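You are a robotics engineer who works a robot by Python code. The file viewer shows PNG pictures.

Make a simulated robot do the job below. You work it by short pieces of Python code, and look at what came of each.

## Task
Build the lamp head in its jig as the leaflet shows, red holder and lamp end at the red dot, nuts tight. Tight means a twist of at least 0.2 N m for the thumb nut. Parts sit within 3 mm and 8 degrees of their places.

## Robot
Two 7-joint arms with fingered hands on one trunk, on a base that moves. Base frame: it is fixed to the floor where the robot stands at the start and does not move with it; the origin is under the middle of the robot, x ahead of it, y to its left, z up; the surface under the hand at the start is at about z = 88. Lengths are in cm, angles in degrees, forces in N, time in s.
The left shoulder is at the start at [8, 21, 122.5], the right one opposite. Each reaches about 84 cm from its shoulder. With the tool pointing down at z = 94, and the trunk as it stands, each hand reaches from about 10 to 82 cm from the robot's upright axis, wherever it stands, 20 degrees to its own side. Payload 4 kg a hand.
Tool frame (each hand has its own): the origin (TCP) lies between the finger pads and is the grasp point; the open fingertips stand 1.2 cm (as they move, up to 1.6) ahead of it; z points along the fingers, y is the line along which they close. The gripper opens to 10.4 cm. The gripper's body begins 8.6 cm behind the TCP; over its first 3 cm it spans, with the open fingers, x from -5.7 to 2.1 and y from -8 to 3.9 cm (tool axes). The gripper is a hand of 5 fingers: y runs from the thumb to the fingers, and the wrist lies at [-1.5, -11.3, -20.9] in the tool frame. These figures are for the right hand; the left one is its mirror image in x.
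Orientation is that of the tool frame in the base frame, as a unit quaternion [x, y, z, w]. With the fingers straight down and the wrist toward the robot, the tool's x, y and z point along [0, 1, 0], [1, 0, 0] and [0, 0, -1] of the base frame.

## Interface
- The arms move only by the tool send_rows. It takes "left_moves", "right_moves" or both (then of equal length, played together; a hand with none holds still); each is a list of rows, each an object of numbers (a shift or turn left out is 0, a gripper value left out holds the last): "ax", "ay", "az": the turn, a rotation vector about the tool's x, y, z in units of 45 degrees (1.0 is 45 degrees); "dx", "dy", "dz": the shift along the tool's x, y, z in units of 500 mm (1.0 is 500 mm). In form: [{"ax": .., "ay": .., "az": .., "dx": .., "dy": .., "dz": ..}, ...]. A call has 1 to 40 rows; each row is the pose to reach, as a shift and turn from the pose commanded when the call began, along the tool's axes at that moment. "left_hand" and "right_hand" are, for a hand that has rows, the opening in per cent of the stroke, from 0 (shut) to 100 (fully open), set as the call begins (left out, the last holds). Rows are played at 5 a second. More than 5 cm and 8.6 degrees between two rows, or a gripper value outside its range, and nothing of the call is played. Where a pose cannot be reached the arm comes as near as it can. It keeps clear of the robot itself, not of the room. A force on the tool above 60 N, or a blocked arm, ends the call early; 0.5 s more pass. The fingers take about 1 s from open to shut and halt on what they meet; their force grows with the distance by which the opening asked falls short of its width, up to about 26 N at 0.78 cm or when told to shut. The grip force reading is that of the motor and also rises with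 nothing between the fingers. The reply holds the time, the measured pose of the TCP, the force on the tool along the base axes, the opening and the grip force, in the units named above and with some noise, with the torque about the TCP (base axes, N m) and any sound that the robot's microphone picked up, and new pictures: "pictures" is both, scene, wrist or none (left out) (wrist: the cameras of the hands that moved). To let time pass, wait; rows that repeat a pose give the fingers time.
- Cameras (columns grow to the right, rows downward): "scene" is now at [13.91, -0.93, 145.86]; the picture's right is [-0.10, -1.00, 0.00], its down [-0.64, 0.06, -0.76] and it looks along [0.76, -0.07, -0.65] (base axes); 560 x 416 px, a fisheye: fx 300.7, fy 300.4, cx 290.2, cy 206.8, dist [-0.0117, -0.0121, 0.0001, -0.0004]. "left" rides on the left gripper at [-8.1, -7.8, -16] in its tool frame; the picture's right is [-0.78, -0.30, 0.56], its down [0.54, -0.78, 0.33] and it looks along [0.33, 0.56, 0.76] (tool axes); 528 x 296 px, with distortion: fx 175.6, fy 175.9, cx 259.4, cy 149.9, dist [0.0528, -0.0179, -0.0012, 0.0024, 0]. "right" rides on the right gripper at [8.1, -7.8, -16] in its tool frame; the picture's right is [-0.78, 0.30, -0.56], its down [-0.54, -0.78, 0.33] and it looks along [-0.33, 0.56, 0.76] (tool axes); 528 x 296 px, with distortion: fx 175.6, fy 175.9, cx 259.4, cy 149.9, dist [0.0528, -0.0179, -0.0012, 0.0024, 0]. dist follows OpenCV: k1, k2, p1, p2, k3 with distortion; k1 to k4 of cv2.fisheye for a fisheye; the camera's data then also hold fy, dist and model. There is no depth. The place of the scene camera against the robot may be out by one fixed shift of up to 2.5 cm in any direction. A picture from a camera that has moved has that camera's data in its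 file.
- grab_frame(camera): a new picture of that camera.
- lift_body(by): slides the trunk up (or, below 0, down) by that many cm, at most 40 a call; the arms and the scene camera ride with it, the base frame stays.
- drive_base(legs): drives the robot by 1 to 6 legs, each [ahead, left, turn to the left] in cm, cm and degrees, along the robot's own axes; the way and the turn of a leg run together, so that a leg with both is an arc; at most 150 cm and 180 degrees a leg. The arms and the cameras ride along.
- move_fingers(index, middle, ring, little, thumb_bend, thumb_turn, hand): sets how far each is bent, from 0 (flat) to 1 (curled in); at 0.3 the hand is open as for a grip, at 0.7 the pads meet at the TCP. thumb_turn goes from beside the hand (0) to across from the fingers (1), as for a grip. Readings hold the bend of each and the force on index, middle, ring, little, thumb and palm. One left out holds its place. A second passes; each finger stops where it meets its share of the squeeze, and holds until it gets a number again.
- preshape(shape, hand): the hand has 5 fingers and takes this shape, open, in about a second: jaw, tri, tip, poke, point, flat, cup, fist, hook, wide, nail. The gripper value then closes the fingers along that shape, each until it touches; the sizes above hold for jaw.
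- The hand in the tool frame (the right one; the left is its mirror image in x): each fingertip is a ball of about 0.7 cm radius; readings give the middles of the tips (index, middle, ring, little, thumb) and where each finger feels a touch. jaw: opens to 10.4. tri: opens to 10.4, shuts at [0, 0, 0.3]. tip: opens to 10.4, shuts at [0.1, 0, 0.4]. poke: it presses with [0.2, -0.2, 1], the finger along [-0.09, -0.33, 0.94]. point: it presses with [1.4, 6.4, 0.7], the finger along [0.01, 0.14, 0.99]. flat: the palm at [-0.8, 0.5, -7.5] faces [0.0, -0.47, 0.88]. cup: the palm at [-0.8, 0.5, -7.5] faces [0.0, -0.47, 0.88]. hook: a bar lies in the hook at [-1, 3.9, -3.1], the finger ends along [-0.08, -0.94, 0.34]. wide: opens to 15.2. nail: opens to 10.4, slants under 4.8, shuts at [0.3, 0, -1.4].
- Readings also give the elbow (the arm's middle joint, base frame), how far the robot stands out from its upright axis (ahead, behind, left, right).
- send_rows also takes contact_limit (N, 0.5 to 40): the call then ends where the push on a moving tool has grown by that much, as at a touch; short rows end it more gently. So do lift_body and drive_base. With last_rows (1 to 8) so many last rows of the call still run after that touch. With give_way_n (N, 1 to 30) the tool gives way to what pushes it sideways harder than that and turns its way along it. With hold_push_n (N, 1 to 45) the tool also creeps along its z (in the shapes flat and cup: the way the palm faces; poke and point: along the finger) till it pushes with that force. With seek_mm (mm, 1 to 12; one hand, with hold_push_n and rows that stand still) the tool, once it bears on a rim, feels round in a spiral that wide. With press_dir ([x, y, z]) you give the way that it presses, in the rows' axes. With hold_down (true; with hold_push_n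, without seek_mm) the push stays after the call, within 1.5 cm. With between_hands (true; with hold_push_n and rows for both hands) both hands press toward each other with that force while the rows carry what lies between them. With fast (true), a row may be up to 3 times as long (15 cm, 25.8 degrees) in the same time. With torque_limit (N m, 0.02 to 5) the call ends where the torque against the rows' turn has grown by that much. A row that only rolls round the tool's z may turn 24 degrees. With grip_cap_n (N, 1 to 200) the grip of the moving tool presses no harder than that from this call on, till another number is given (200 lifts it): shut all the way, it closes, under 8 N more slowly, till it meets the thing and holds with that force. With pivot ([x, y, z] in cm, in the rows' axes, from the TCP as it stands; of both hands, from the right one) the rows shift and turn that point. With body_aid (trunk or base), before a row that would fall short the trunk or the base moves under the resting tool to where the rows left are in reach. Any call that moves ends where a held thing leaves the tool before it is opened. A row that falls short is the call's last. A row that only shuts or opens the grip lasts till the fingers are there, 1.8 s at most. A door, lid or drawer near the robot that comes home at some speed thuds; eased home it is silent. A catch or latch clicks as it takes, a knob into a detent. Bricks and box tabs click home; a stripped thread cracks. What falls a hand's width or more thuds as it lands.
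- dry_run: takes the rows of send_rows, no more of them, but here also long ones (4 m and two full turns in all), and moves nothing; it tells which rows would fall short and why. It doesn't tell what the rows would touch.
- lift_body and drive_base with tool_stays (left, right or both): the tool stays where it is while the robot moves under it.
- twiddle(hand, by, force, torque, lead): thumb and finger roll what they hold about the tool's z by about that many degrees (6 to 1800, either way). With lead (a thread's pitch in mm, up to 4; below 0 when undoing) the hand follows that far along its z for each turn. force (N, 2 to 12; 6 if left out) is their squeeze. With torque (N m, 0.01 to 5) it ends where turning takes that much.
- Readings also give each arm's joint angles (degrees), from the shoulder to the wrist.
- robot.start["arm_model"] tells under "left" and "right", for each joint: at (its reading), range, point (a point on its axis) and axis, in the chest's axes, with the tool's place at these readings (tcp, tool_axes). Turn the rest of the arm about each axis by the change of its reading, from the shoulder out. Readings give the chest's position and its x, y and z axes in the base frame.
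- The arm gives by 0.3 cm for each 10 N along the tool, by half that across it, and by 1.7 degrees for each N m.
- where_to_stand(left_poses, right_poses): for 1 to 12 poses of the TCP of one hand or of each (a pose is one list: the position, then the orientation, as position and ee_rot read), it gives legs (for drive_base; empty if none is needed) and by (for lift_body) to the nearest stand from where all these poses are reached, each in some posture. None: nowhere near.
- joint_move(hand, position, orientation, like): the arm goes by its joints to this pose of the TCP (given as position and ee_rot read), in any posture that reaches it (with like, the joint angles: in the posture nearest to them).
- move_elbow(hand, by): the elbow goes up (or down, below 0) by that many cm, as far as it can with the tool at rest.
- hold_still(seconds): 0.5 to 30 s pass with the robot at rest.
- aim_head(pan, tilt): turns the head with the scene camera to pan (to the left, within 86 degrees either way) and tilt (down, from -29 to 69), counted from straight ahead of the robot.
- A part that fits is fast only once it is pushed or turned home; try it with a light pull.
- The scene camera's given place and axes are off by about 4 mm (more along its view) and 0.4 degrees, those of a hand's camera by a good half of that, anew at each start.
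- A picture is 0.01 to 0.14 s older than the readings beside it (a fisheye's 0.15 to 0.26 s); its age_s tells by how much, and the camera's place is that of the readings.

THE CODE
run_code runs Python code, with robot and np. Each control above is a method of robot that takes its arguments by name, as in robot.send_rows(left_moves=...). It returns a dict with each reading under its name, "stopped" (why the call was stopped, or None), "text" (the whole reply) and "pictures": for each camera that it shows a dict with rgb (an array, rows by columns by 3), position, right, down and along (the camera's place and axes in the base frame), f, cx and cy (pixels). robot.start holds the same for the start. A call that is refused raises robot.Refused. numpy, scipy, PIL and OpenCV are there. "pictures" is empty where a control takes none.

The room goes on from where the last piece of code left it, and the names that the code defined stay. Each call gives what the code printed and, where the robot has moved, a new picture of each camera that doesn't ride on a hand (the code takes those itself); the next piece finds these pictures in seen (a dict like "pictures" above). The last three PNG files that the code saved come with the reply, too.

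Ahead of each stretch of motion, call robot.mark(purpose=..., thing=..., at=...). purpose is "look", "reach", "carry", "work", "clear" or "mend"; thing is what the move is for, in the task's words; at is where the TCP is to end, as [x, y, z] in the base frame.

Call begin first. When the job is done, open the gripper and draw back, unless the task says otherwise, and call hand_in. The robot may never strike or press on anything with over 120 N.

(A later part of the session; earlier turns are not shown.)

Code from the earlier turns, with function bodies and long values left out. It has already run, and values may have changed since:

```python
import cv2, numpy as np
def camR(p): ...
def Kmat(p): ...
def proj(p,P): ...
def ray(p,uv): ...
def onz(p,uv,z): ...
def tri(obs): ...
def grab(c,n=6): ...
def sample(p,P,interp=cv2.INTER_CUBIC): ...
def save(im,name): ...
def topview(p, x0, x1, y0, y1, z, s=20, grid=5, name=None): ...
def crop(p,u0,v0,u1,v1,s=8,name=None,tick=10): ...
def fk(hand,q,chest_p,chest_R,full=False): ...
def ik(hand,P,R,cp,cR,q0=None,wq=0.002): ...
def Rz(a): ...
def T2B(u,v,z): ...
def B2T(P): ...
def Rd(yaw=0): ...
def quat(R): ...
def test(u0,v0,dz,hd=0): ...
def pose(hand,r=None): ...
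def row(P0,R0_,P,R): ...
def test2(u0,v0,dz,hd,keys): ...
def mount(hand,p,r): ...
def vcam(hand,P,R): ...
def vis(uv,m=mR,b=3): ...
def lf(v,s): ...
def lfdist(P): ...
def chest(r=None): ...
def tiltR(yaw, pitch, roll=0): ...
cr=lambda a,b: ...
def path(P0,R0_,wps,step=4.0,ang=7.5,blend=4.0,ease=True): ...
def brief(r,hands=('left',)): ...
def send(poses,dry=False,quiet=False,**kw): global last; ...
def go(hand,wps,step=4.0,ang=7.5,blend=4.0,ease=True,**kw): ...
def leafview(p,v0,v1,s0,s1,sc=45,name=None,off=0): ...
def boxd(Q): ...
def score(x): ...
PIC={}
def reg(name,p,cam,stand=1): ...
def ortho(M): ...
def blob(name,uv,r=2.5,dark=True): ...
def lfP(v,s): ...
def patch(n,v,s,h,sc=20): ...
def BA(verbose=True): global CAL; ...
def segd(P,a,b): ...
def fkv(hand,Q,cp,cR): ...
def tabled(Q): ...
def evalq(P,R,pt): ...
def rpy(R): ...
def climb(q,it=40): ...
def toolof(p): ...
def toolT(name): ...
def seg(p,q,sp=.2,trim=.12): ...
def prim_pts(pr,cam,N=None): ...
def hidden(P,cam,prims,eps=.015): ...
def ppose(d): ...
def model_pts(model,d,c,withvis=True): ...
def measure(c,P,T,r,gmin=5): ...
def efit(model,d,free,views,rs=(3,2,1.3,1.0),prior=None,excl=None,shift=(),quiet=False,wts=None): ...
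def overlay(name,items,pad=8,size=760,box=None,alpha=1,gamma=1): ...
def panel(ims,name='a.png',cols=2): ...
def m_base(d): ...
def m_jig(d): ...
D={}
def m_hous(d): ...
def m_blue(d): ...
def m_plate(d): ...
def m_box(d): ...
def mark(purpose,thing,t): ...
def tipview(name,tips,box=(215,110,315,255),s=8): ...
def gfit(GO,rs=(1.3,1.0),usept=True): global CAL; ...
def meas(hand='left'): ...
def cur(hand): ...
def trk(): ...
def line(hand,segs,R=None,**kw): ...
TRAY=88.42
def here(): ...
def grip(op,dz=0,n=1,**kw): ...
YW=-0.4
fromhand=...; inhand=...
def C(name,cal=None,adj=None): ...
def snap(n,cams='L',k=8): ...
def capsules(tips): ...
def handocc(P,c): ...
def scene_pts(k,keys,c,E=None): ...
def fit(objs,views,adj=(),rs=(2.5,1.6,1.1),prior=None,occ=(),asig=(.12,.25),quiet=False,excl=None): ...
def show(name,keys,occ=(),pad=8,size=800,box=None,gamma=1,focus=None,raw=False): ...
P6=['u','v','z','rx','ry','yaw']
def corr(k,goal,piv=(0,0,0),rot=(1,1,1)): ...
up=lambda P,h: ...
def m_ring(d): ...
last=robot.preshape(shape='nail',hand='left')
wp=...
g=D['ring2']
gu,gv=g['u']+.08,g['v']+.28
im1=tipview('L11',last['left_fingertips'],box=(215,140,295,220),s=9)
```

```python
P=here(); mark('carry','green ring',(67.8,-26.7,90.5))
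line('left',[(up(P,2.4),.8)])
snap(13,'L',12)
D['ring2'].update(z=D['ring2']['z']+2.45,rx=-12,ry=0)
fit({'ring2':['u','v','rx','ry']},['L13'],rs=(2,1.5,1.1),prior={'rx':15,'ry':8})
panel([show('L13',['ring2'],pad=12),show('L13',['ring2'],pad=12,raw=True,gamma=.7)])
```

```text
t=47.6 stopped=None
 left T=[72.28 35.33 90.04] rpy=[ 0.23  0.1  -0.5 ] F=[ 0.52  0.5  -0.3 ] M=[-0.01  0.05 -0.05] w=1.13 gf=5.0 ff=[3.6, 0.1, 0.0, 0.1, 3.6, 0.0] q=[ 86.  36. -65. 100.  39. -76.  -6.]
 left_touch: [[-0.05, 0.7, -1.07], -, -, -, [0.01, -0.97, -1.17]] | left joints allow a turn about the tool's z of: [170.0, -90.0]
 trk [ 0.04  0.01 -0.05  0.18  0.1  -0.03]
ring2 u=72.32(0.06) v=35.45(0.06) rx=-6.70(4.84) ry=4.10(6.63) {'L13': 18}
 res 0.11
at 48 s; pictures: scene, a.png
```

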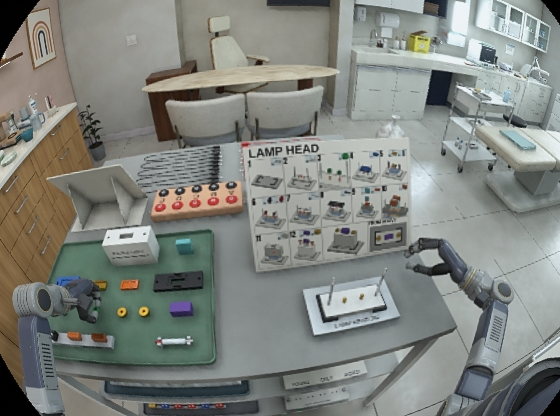

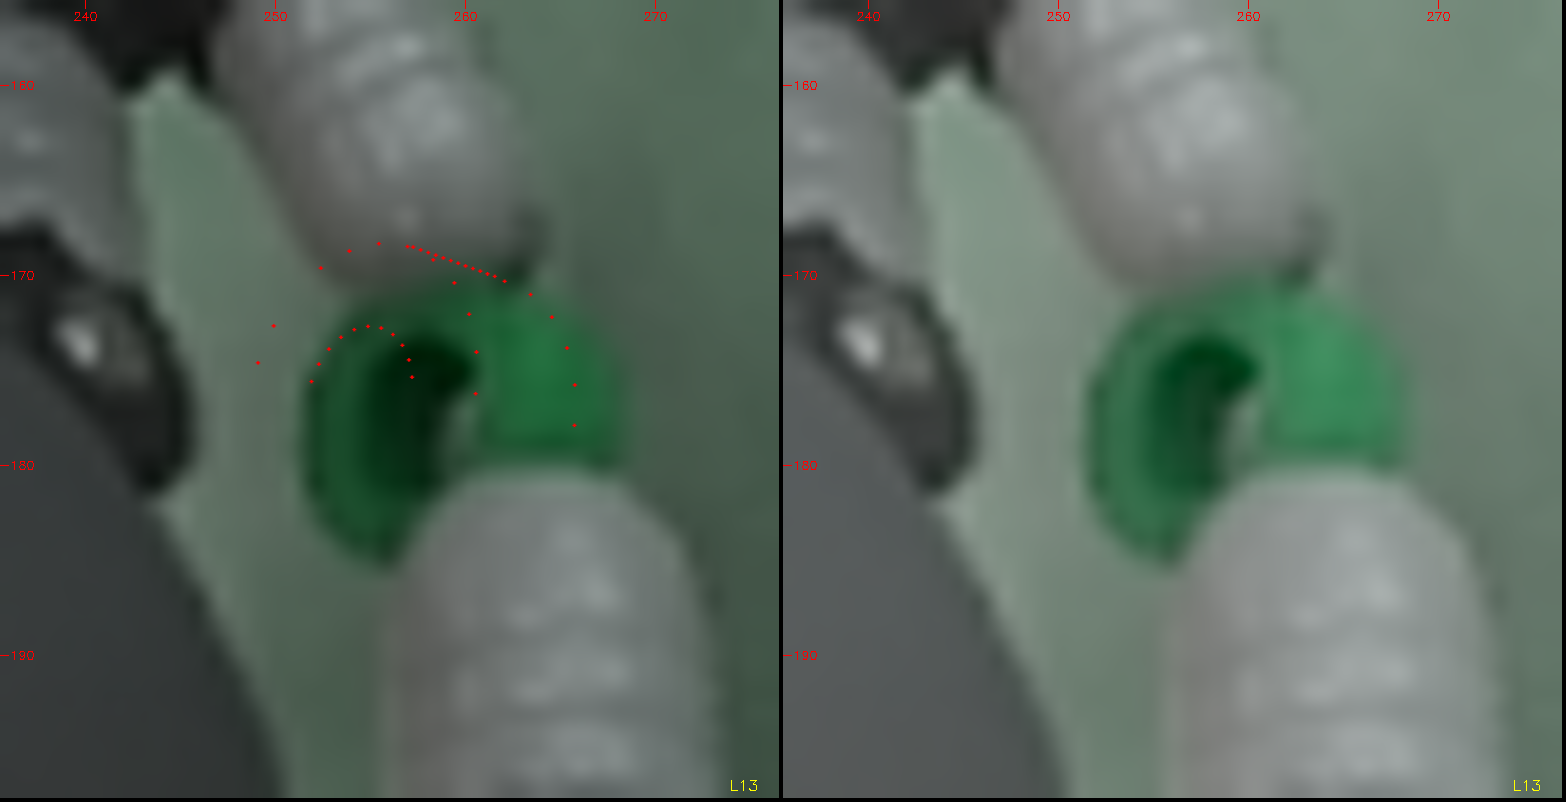

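```python
def capsules(tips):
    T=tips[4]; nail=T[2]<-.7
    if nail: ip=T+[0,-2.3,-.7]; o=[(T,ip,.78),(ip,np.array([-.1,-4.6,-5.5]),1.15)]
    else: o=[(T,T+[0,-.5,-1.8],.95),(T+[0,-.5,-1.8],np.array([-.1,T[1]*.55-2.2,-5.]),1.25)]
    o+=[(np.array([-.1,T[1]*.55-2.2 if not nail else -4.4,-5.3]),np.array([-.2,-2.3,-9]),1.8)]
    for i in(0,1):
        I=tips[i]
        if I[2]>-2.5:
            a=I+([0,1.3,-.9] if nail else [0,1.0,-1.2]); b=np.array([I[0],I[1]*.6+3.0,-3.2 if not nail else -3.8]); o+=[(I,a,.7),(a,b,.85),(b,np.array([I[0]-.1,3,-7.2]),1.1)]
    o+=[(np.array([.4,2.2,-8]),np.array([.5,-7,-14.5]),2.3),(np.array([3,2,-7]),np.array([3,-4,-12]),2.2),(np.array([2.5,2.5,-4.5]),np.array([2.5,-.5,-5.2]),1.)]
    return o
def handocc(P,c):
    h=np.zeros(len(P),bool)
    if 'hand' not in c: return h
    Pt,Rt,tips=c['hand']; cam=Rt.T@(c['position']-Pt); Q=(P-Pt)@Rt; Dv=Q-cam; L=np.linalg.norm(Dv,axis=1); Dv/=L[:,None]
    for a,b,r in capsules(tips):
        S=np.linspace(a,b,max(3,int(np.linalg.norm(b-a)/.3)))+[-.08,0,0]-cam; t=Dv@S.T; d2=(S*S).sum(1)[None]-t*t
        h|=((d2<r*r)&(t-np.sqrt(np.maximum(r*r-d2,0))<L[:,None]+.05)).any(1)
    return h
c=C('L13'); X=onz(c,(263,177.5),90.85)
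D['ring2'].update(u=X[0],v=X[1],z=X[2],rx=-18,ry=0,r=.45,R=.8,h=.8)
fit({'ring2':['u','v','rx','ry','r']},['L13'],rs=(1.5,1.2,1.0),prior={'rx':15,'ry':8})
panel([show('L13',['ring2'],pad=12),show('L13',['ring2'],pad=12,raw=True,gamma=.7)])
```

```text
ring2 u=72.12(0.04) v=35.21(0.03) rx=-5.58(3.22) ry=-0.21(3.16) r=0.42(0.02) {'L13': 48}
 res 0.1
at 48 s; pictures: a.png
```

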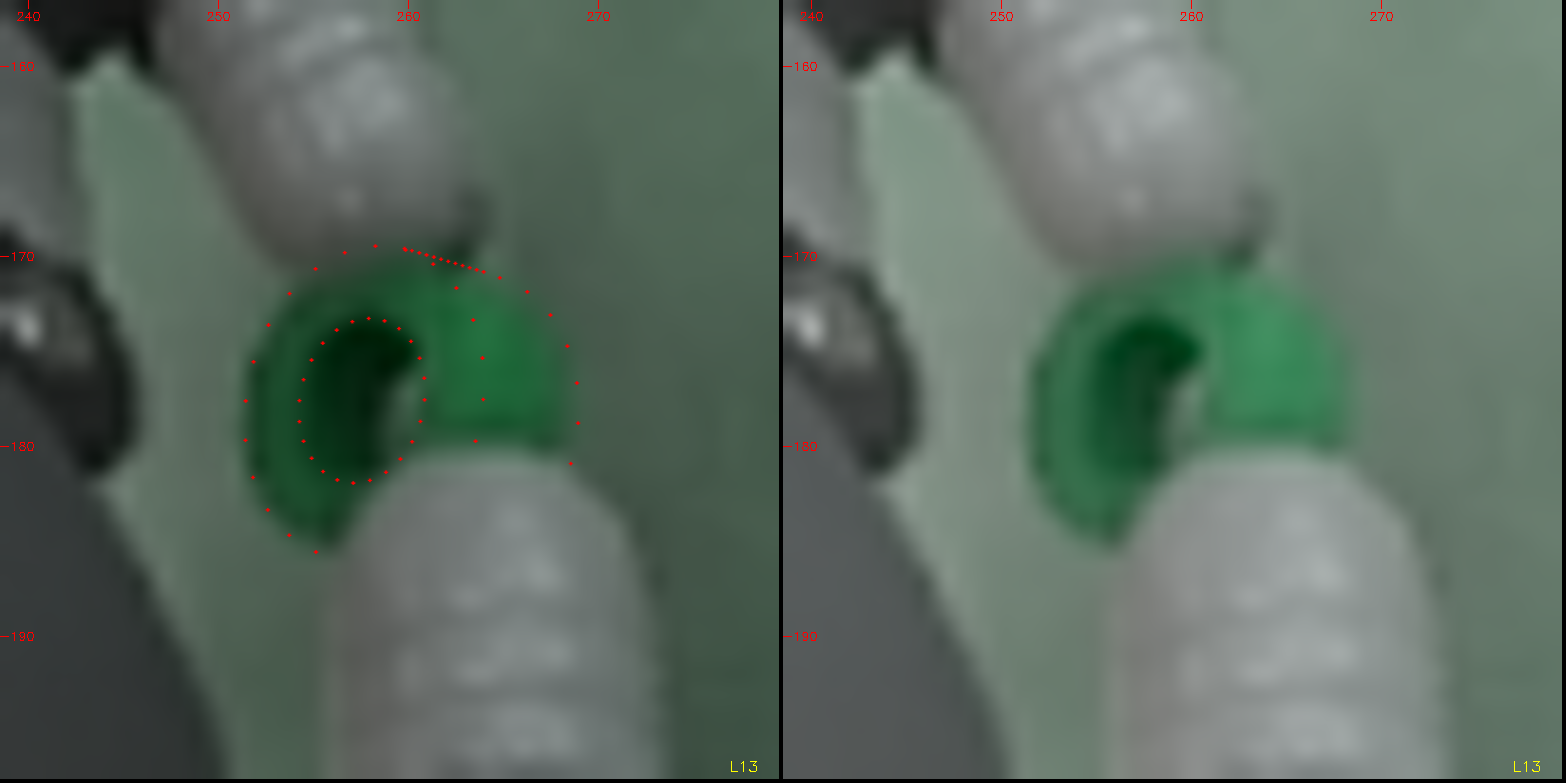

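```python
D['base'].update(z=89.49,t=1.6,rx=0,ry=0); B=D['base']
def at(k,a,b,c): o,R=ppose(D[k]); return o+R@np.array([a,b,c],float)
nipR=at('base',0,-2,1.6+1.29); print(nipR)
IH=inhand(D['ring2'],'L13'); print(IH[0])
P=here(); tu,tv=nipR[0]-IH[0][1],nipR[1]-IH[0][0]
wp=[(T2B(P[0],P[1]-2,96),Rd(YW)),(T2B(68.5,-10,103),Rd(YW)),(T2B(tu,tv,103),Rd(YW)),(T2B(tu,tv,nipR[2]+IH[0][2]+.6),Rd(YW))]
go('left',wp,blend=2.5); trk(); snap(14,'LR',12)
D['ring2']=fromhand(D['ring2'],IH,'L14')
fit({'jig':[],'base':[]},['L14','R14'],adj=['L14','R14'],occ=['ring2'],rs=(3,2,1.2))
panel([show(n,['ring2','base'],pad=25,focus=['ring2']) for n in('L14','R14')]+[crop(C('R14'),0,100,220,260,6)])
```

```text
[ 67.72 -27.01  92.38]
[-0.33 -0.28 -0.85]
t=53.0 stopped=None
 left T=[ 68.1  -26.96  92.02] rpy=[ 0.   0.  -0.5] F=[-0.91  0.55 -0.2 ] M=[-0.    0.01  0.01] w=1.13 gf=5.1 ff=[4.1, 0.0, 0.0, 0.0, 3.8, 0.1] q=[-30.  63. -62.  60.  16. -92.  82.]
 left_touch: [[-0.11, 0.74, -1.03], -, -, -, [0.03, -0.78, -1.15]] | left joints allow a turn about the tool's z of: [140.0, -50.0]
 trk [ 0.21 -0.03 -0.15 -0.04 -0.09 -0.15]
 adj {'L14': array([-0.03, -0.14, -0.21, -0.55, -0.29,  0.17]), 'R14': array([-0.12,  0.12,  0.13, -0.23, -0.12,  0.01])}
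 res 0.19
at 53 s; pictures: scene, a.png
```

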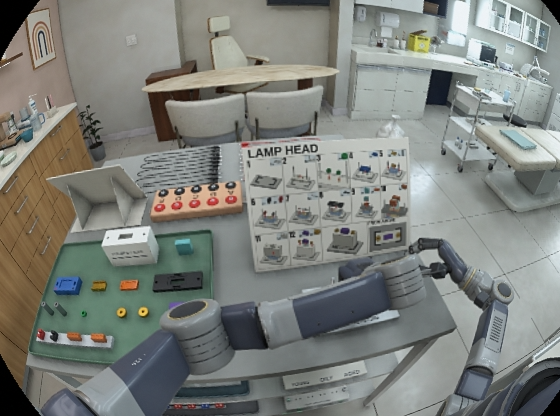

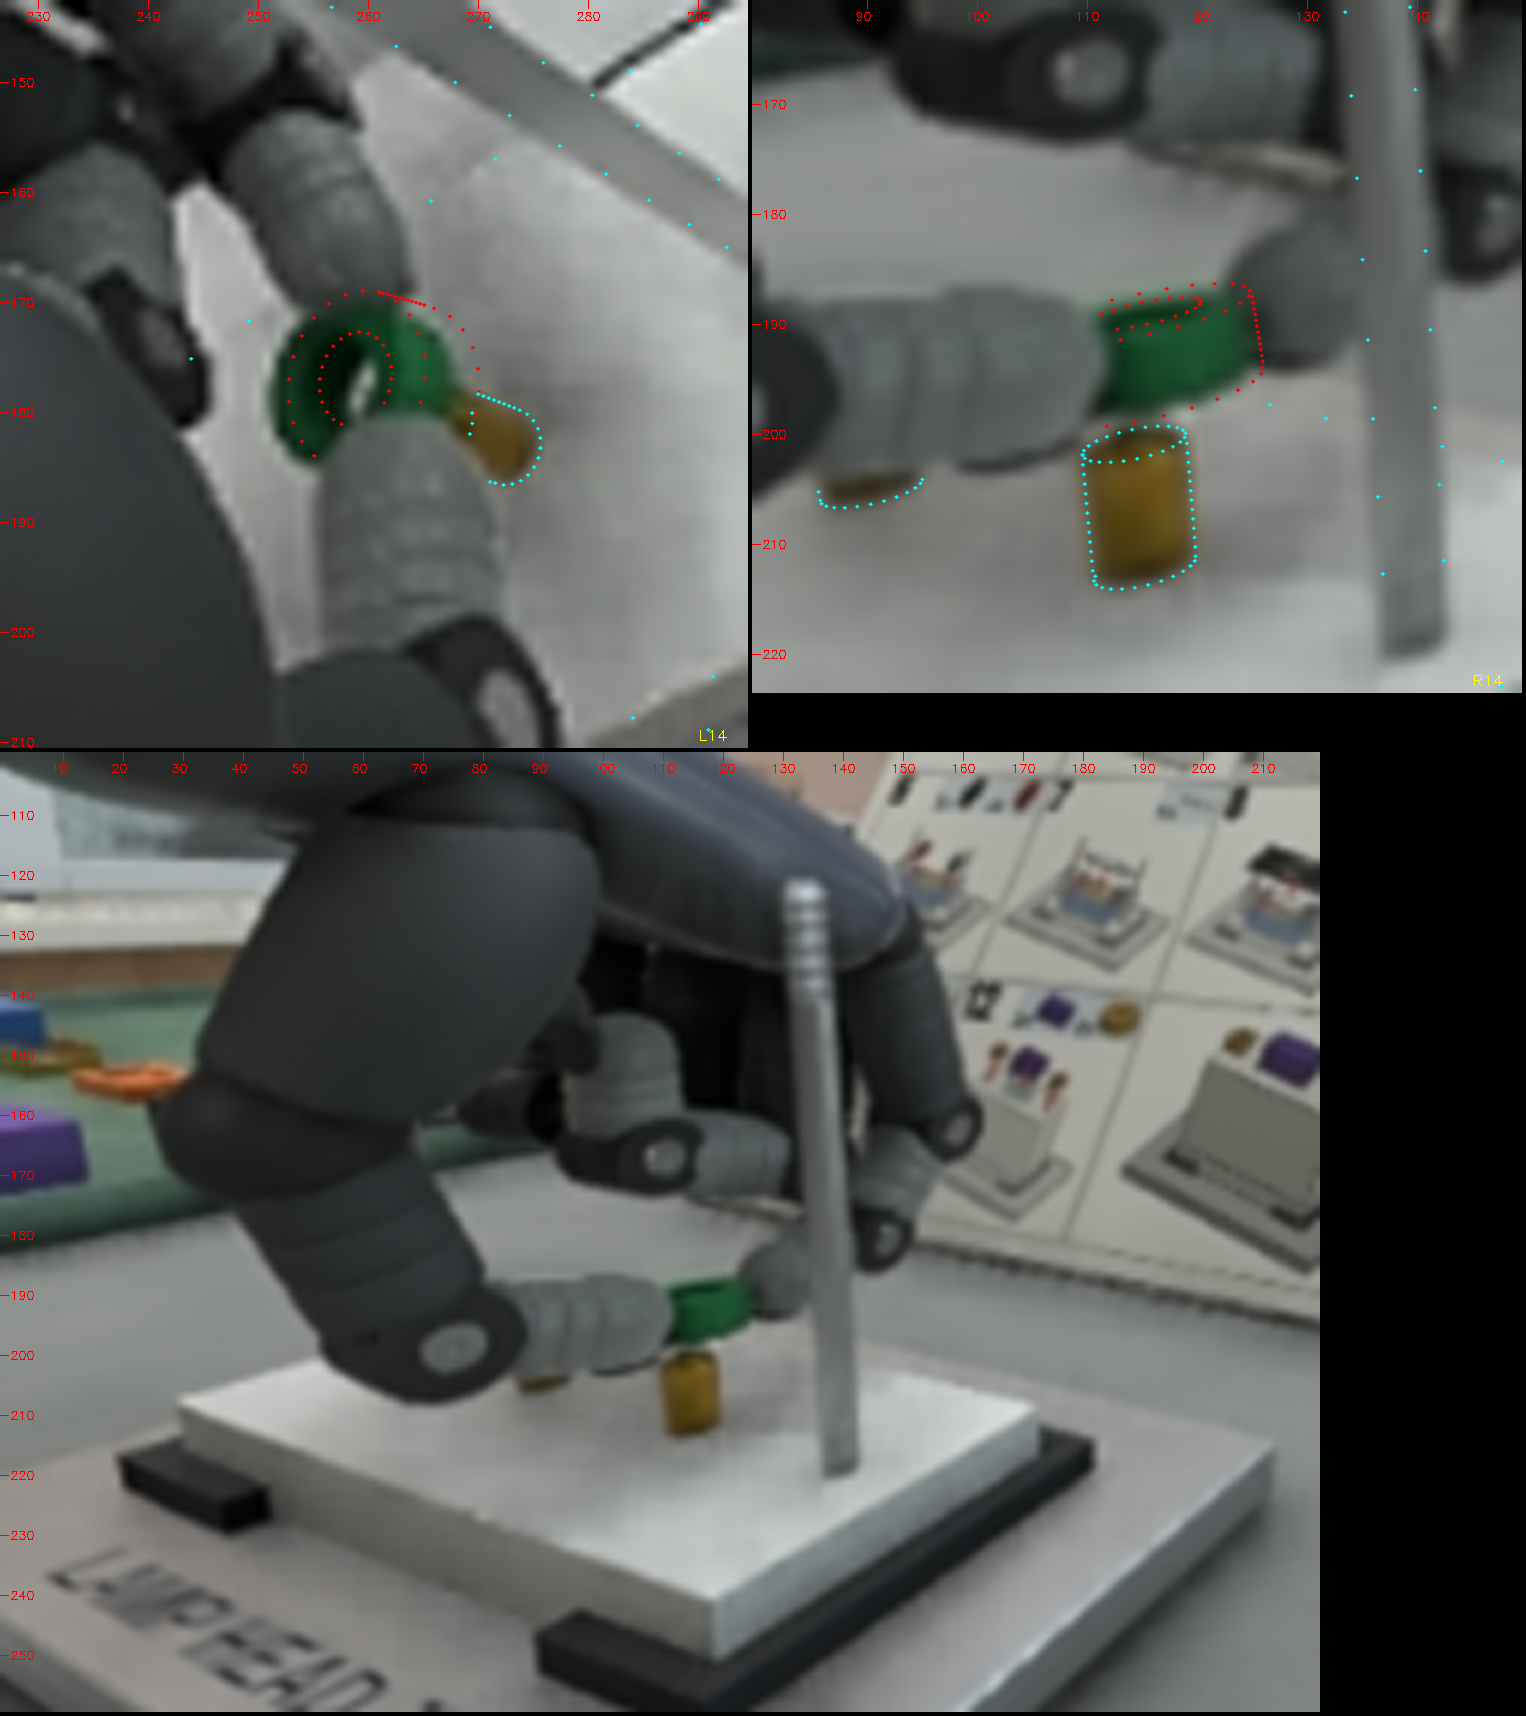

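```python
D['ring2'].update(v=D['ring2']['v']+.12,z=D['ring2']['z']+.1,rx=-12,R=.76,r=.42,h=.75)
fit({'ring2':P6+['R','r','h']},['L14','R14'],occ=['base'],rs=(2,1.5,1.2,1.0),prior={'rx':15,'ry':10,'yaw':.01,'R':.05,'r':.05,'h':.05})
panel([show(n,['ring2','base'],pad=12,focus=['ring2'],gamma=.7) for n in('L14','R14')]+[show(n,['ring2','base'],pad=12,focus=['ring2'],gamma=.7,raw=True) for n in('L14','R14')])
print(nipR)
```

```text
ring2 u=67.90(0.03) v=-26.89(0.03) z=92.76(0.05) rx=-13.94(1.45) ry=11.25(1.82) yaw=0.04(0.01) R=0.77(0.01) r=0.43(0.02) h=0.91(0.04) {'L14': 51, 'R14': 40}
 res 0.14
[ 67.72 -27.01  92.38]
at 53 s; pictures: a.png
```

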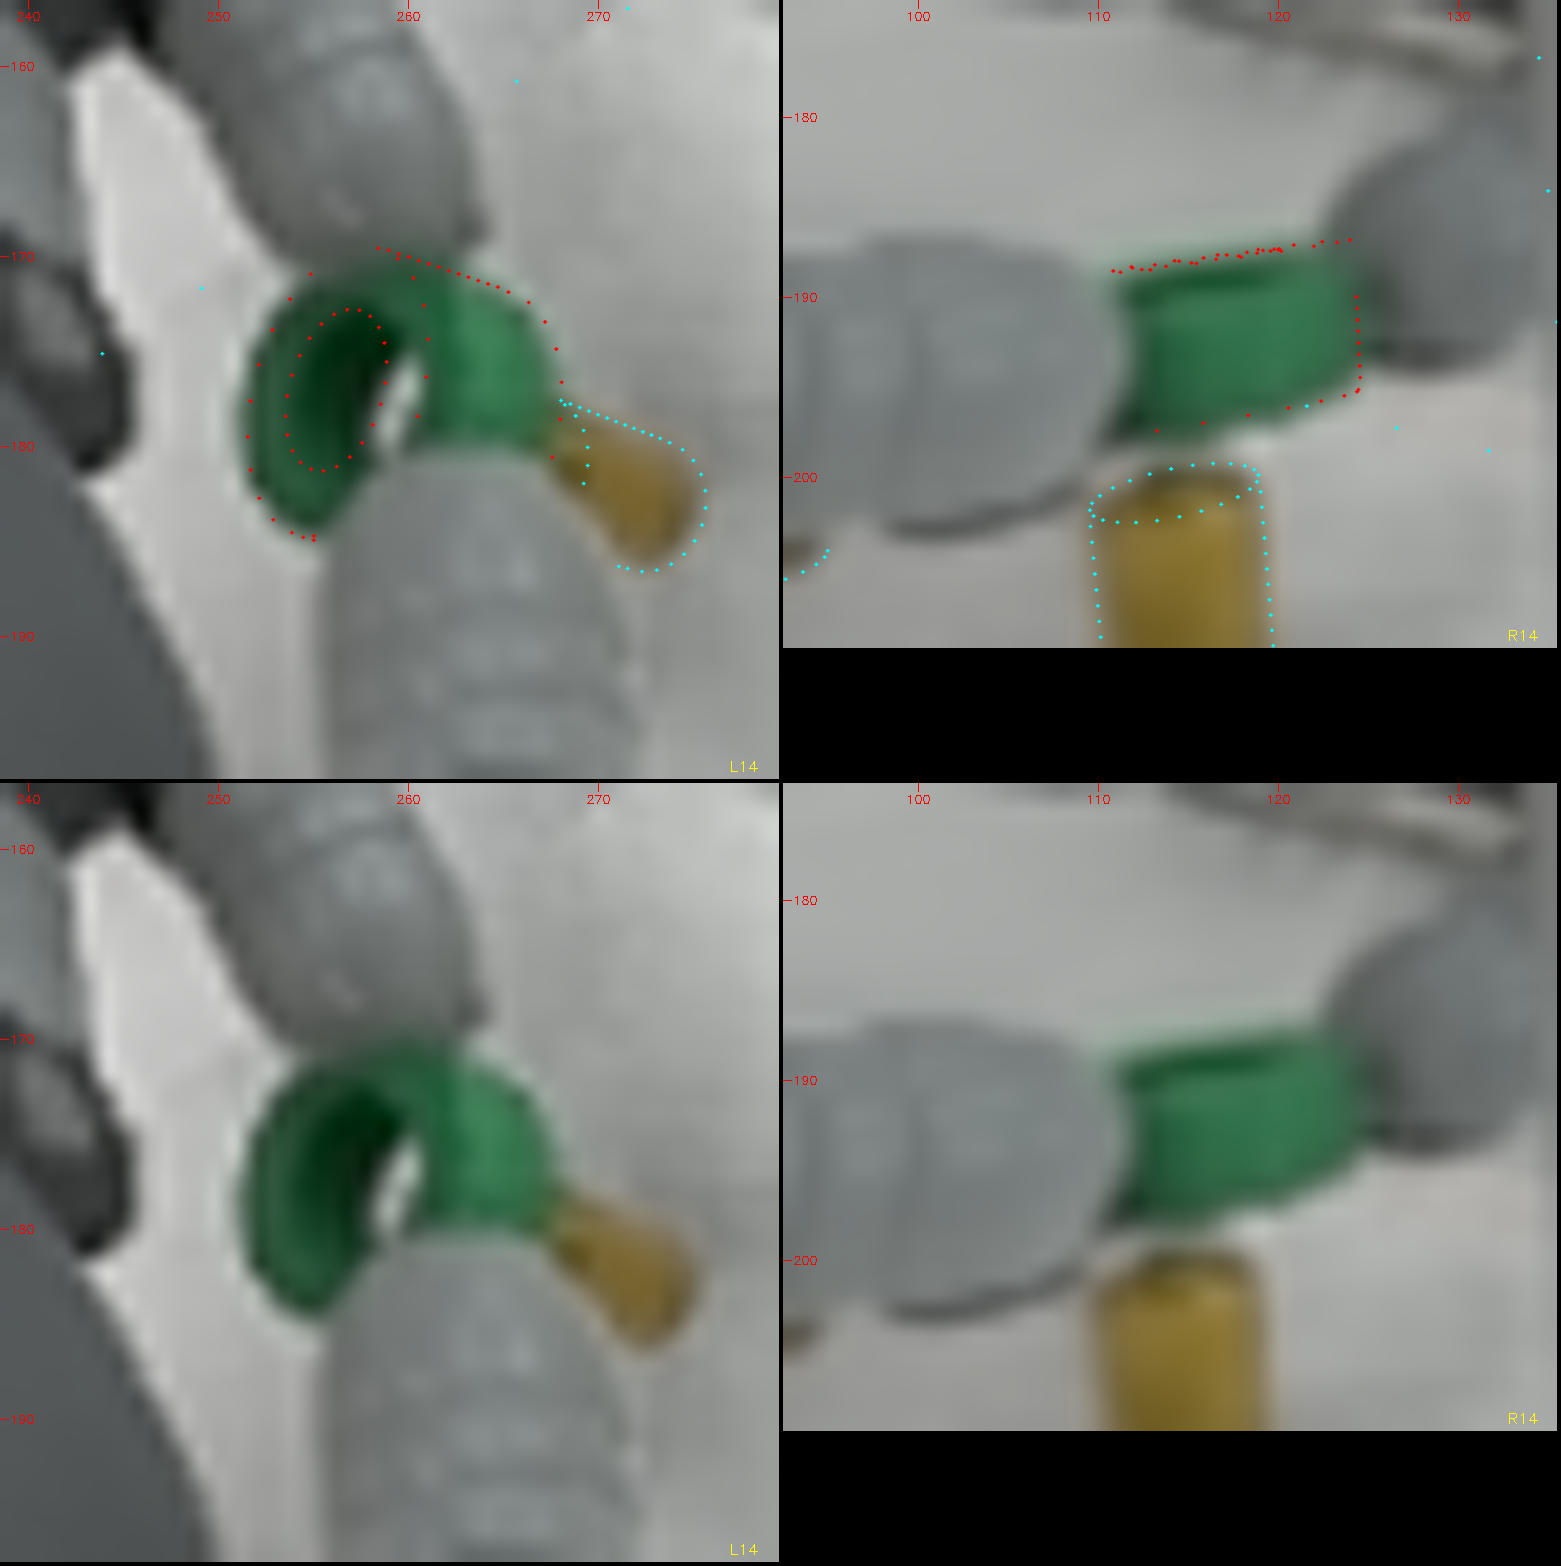

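```python
P=here(); Pg=P+[-.19,-.15,0]
line('left',[(up(Pg,-.1),.15),(up(Pg,-1.55),.1)],contact_limit=2.0)
snap(15,'LR',12)
panel([crop(C('L15'),235,150,290,200,14),crop(C('R15'),85,180,145,230,13)])
```

```text
t=54.9 stopped=stopped in row 7 (left hand): the force on the tool changed by as much as was asked; the commanded pose now lies on the row's line, as far along as the tool got
 left T=[ 67.8  -26.89  91.69] rpy=[ 0.   0.  -0.5] F=[1.5  0.16 1.1 ] M=[ 0.02 -0.04  0.03] w=1.02 gf=4.3 ff=[4.9, 0.0, 0.0, 0.0, 2.8, 0.1] q=[-30.  62. -63.  60.  15. -92.  82.]
 left_touch: [[-0.04, 0.77, -1.0], -, -, -, [-0.15, -0.85, -1.33]] | left joints allow a turn about the tool's z of: [140.0, -50.0] | stopped in row 7 (left hand): the force on the tool changed by as much as was asked; the commanded pose now lies on the row's line, as far along as the tool got
at 55 s; pictures: scene, a.png
```

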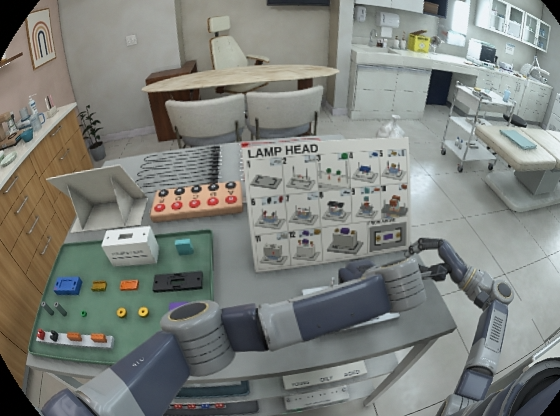

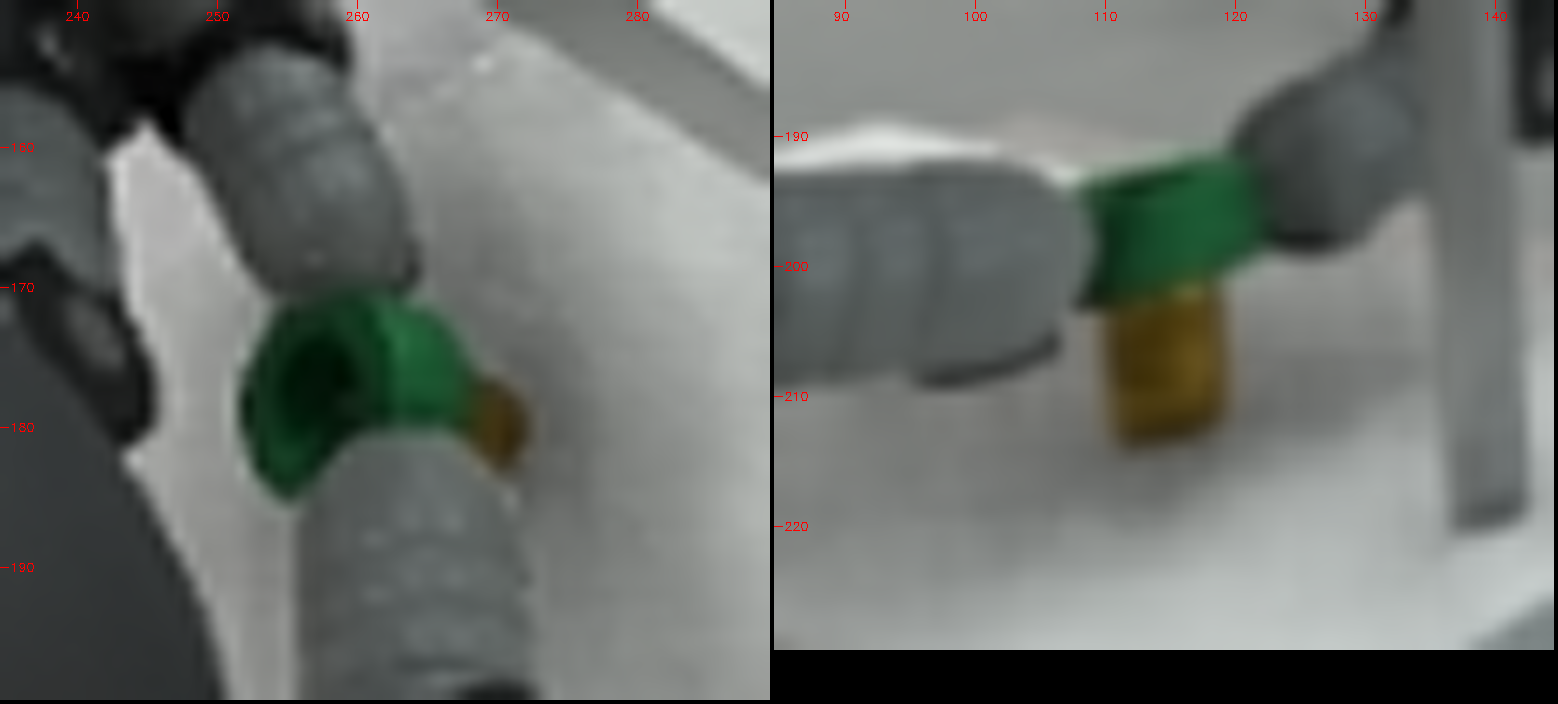

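```python
def readj(n,keys,occ=()):
    for c in 'LR':
        if c+str(n) in PIC and ADJ.get(c) is not None: PIC[c+str(n)]['adj']=ADJ[c].copy()
    v=[c+str(n) for c in 'LR' if c+str(n) in PIC]
    fit({k:[] for k in keys},v,adj=v,occ=occ,rs=(3,2,1.2),quiet=True)
ADJ={'L':PIC['L14']['adj'],'R':PIC['R14']['adj']}
D['ring2']=fromhand(D['ring2'],inhand(D['ring2'],'L14'),'L15'); readj(15,['jig','base'],['ring2'])
D['ring2'].update(h=.8,rx=-10,ry=3); D['ring2']['z']+=.05
fit({'ring2':P6},['L15','R15'],occ=['base'],rs=(1.5,1.2,1.0),prior={'rx':10,'ry':10,'yaw':.01})
print(toolT('L14')[0],toolT('L15')[0],PIC['L15']['adj'])
panel([show(n,['ring2','base'],pad=12,focus=['ring2'],gamma=.7) for n in('L15','R15')])
```

```text
ring2 u=67.54(0.03) v=-26.99(0.03) z=92.50(0.02) rx=-15.71(1.47) ry=9.38(1.85) yaw=0.15(0.01) {'L15': 45, 'R15': 36}
 res 0.14
[ 68.21 -26.71  91.98] [ 67.8  -26.69  91.68] [-0.   -0.12 -0.15 -0.22 -0.23  0.03]
at 55 s; pictures: a.png
```

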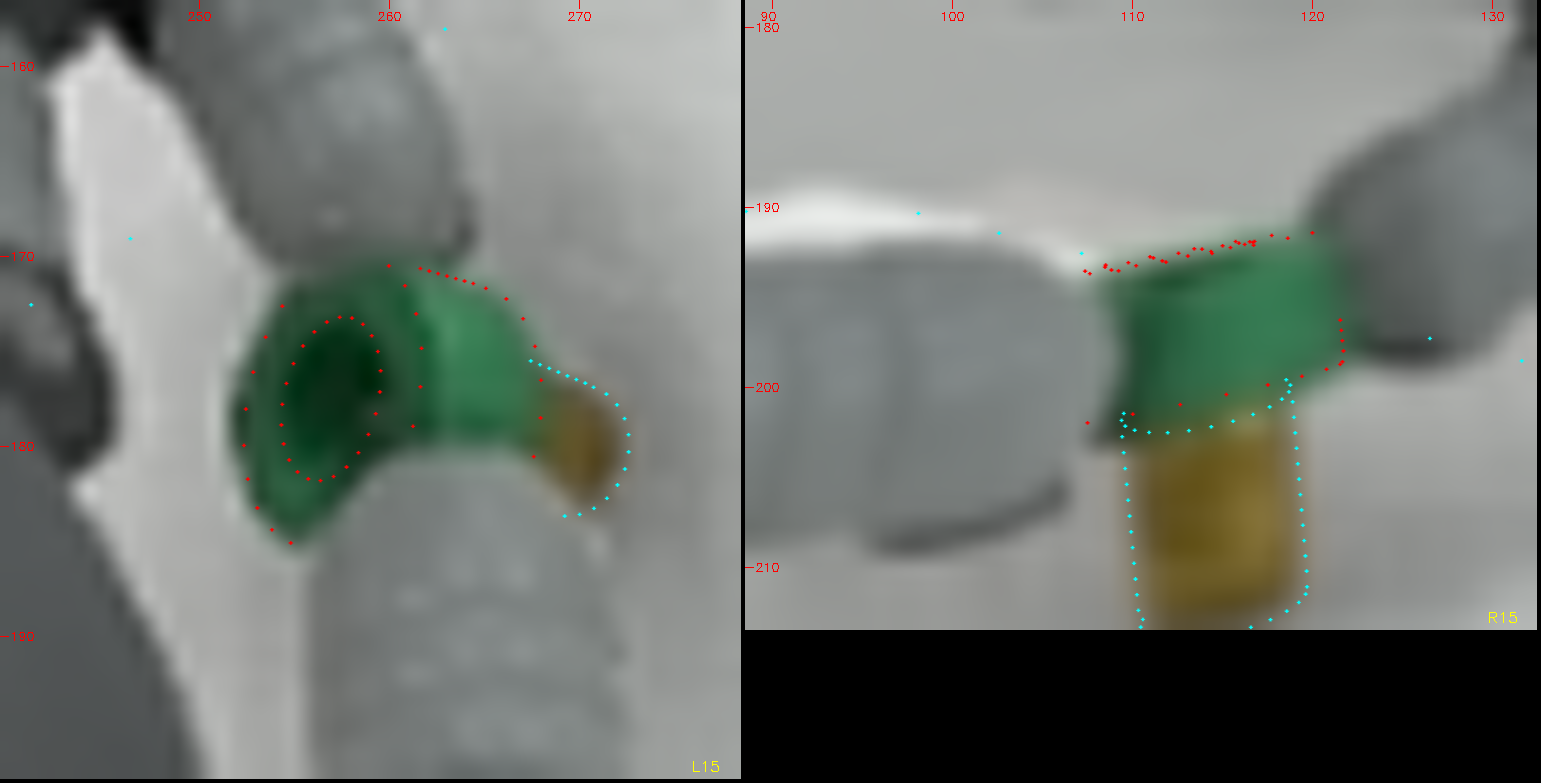

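```python
P=here(); Pg=P+[.14,-.03,0]
line('left',[(Pg,.15),(up(Pg,-1.25),.1)],contact_limit=2.5)
snap(16,'LR',12); print(toolT('L16')[0])
panel([crop(C('L16'),235,150,290,200,14),crop(C('R16'),85,180,145,230,13)])
```

```text
t=56.4 stopped=stopped in row 5 (left hand): the force on the tool changed by as much as was asked; the commanded pose now lies on the row's line, as far along as the tool got
 left T=[ 67.77 -27.06  91.55] rpy=[ 0.   0.  -0.5] F=[ 0.38 -0.44 -0.9 ] M=[-0.    0.01 -0.03] w=0.99 gf=4.6 ff=[4.1, 0.0, 0.1, 0.1, 3.6, 0.0] q=[-30.  62. -62.  59.  15. -92.  82.]
 left_touch: [[0.01, 0.61, -1.01], -, -, -, [-0.09, -0.84, -1.4]] | left joints allow a turn about the tool's z of: [140.0, -50.0] | stopped in row 5 (left hand): the force on the tool changed by as much as was asked; the commanded pose now lies on the row's line, as far along as the tool got
[ 67.89 -26.83  91.53]
at 56 s; pictures: scene, a.png
```

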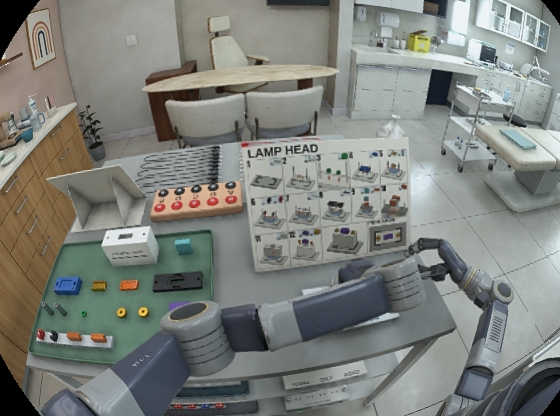

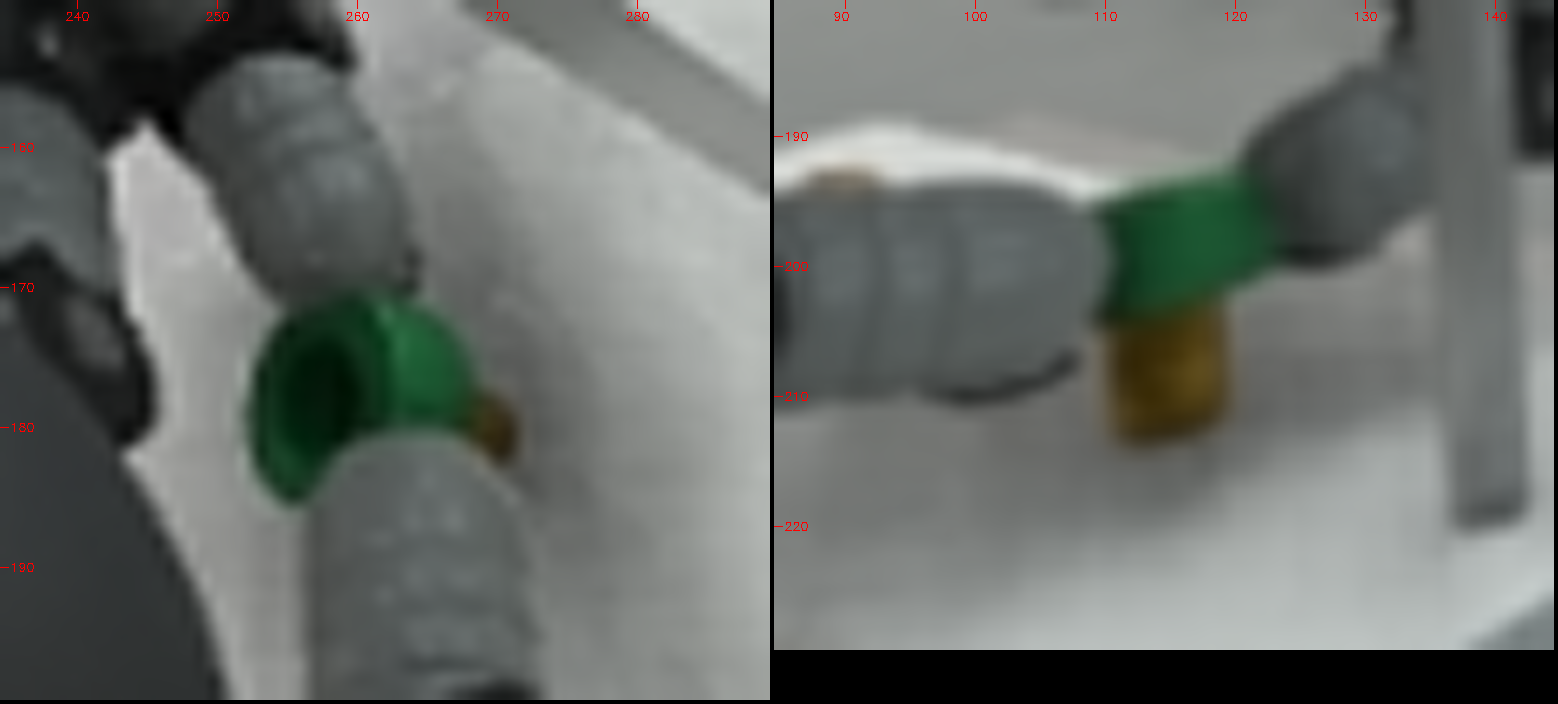

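```python
P=here()
line('left',[(up(P,-1.1),.1)],contact_limit=3)
snap(17,'LR',12); print(toolT('L17')[0])
panel([crop(C('L17'),235,150,290,200,14),crop(C('R17'),85,180,145,230,13)])
```

```text
t=58.9 stopped=None
 left T=[ 67.91 -27.03  90.52] rpy=[ 0.01 -0.16 -0.5 ] F=[ 0.89 -0.46  1.2 ] M=[0. 0. 0.] w=1.0 gf=4.8 ff=[6.1, 0.1, 0.1, 0.0, 4.5, 0.0] q=[-31.  62. -63.  58.  15. -91.  82.]
 left_touch: [[-0.15, 0.61, -0.99], -, -, -, [-0.16, -0.82, -1.4]] | left joints allow a turn about the tool's z of: [130.0, -50.0]
 trk [ 0.06 -0.04  0.06 -0.05 -0.18 -0.07]
[ 67.95 -26.88  90.48]
at 59 s; pictures: scene, a.png
```

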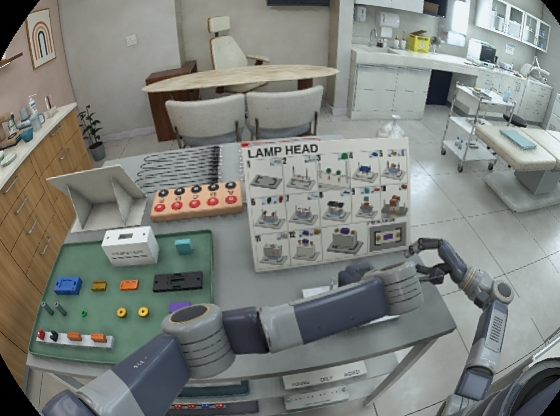

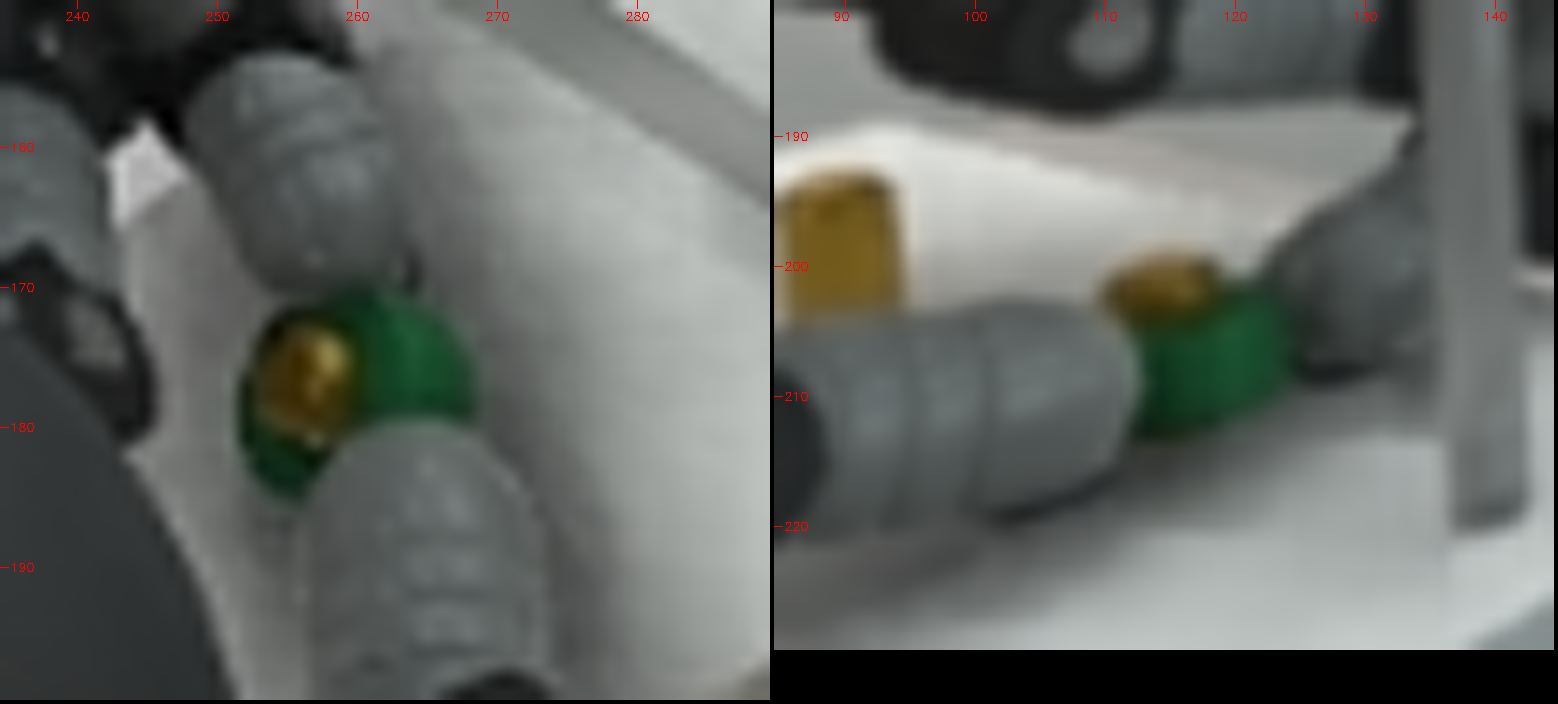

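```python
P0,Rr=cur('left'); P=B2T(P0); mark('clear','green ring',(P[0],P[1],103))
send({'left':[(P0,Rr)]*2+path(P0,Rr,[(P0+[0,0,4],Rr)],step=2)},left_hand=26)
snap(18,'LR',8)
D['ring2'].update(u=nipR[0],v=nipR[1],z=91.09,rx=0,ry=0); readj(18,['jig','base'],['ring2'])
fit({'ring2':['u','v','z','R','h']},['L18','R18'],occ=['base'],rs=(2,1.2,1.0),prior={'R':.05,'h':.1})
panel([show(n,['ring2','base'],pad=20,focus=['ring2'],size=600) for n in('L18','R18')],'b.png')
g=D['ring1']; g.update(v=g['v']+.08,z=TRAY+.05)
def tool_for(pt,R,off): return np.array(pt,float)-B2T(R@np.array(off,float))
Rk=tiltR(YW,0,20); Pk=tool_for((g['u'],g['v']-.12,TRAY+.8),Rk,(-.29,-.13,-1.45)); print(Pk)
mark('reach','green ring',Pk)
P=here()
wp=[(T2B(P[0],P[1],103),Rd(YW)),(T2B(68,-12,103.5),Rd(YW)),(T2B(72.2,32,97),tiltR(YW,0,15)),(T2B(*up(Pk,5)),Rk),(T2B(*up(Pk,1.6)),Rk)]
go('left',wp,blend=2.5); trk(); snap(19,'L')
fit({'ring1':['u','v']},['L19'],rs=(2,1.2,1.0))
panel([tipview('L19',last['left_fingertips'],box=(215,140,305,220),s=8),show('L19',['ring1'],pad=20,size=700)])
```

```text
t=61.2 stopped=None
 left T=[ 67.88 -26.95  94.68] rpy=[ 0.   0.  -0.5] F=[ 1.28 -0.39 -1.  ] M=[ 0.02 -0.05  0.01] w=2.7 gf=0.1 ff=[0.1, 0.1, 0.0, 0.0, 0.0, 0.1] q=[-31.  65. -60.  61.  16. -96.  80.]
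 left joints allow a turn about the tool's z of: [140.0, -50.0]
ring2 u=67.69(0.01) v=-26.94(0.02) z=91.07(0.02) R=0.78(0.01) h=0.80(0.02) {'L18': 72, 'R18': 62}
 res 0.08
[72.41 41.1  87.96]
t=66.9 stopped=None
 left T=[72.23 40.85 89.73] rpy=[19.78 -0.03 -0.42] F=[-0.99 -0.17 -1.5 ] M=[0.01 0.   0.  ] w=2.7 gf=0.1 ff=[0.0, 0.0, 0.0, 0.0, 0.1, 0.0] q=[ 92.  48. -83. 101.  28. -67.   2.]
 left joints allow a turn about the tool's z of: [180.0, -210.0]
 trk [ 0.02 -0.03  0.17 -0.17 -0.   -0.06]
ring1 u=72.28(0.01) v=40.28(0.01) {'L19': 84}
 res 0.11
at 67 s; pictures: scene, b.png, a.png
```

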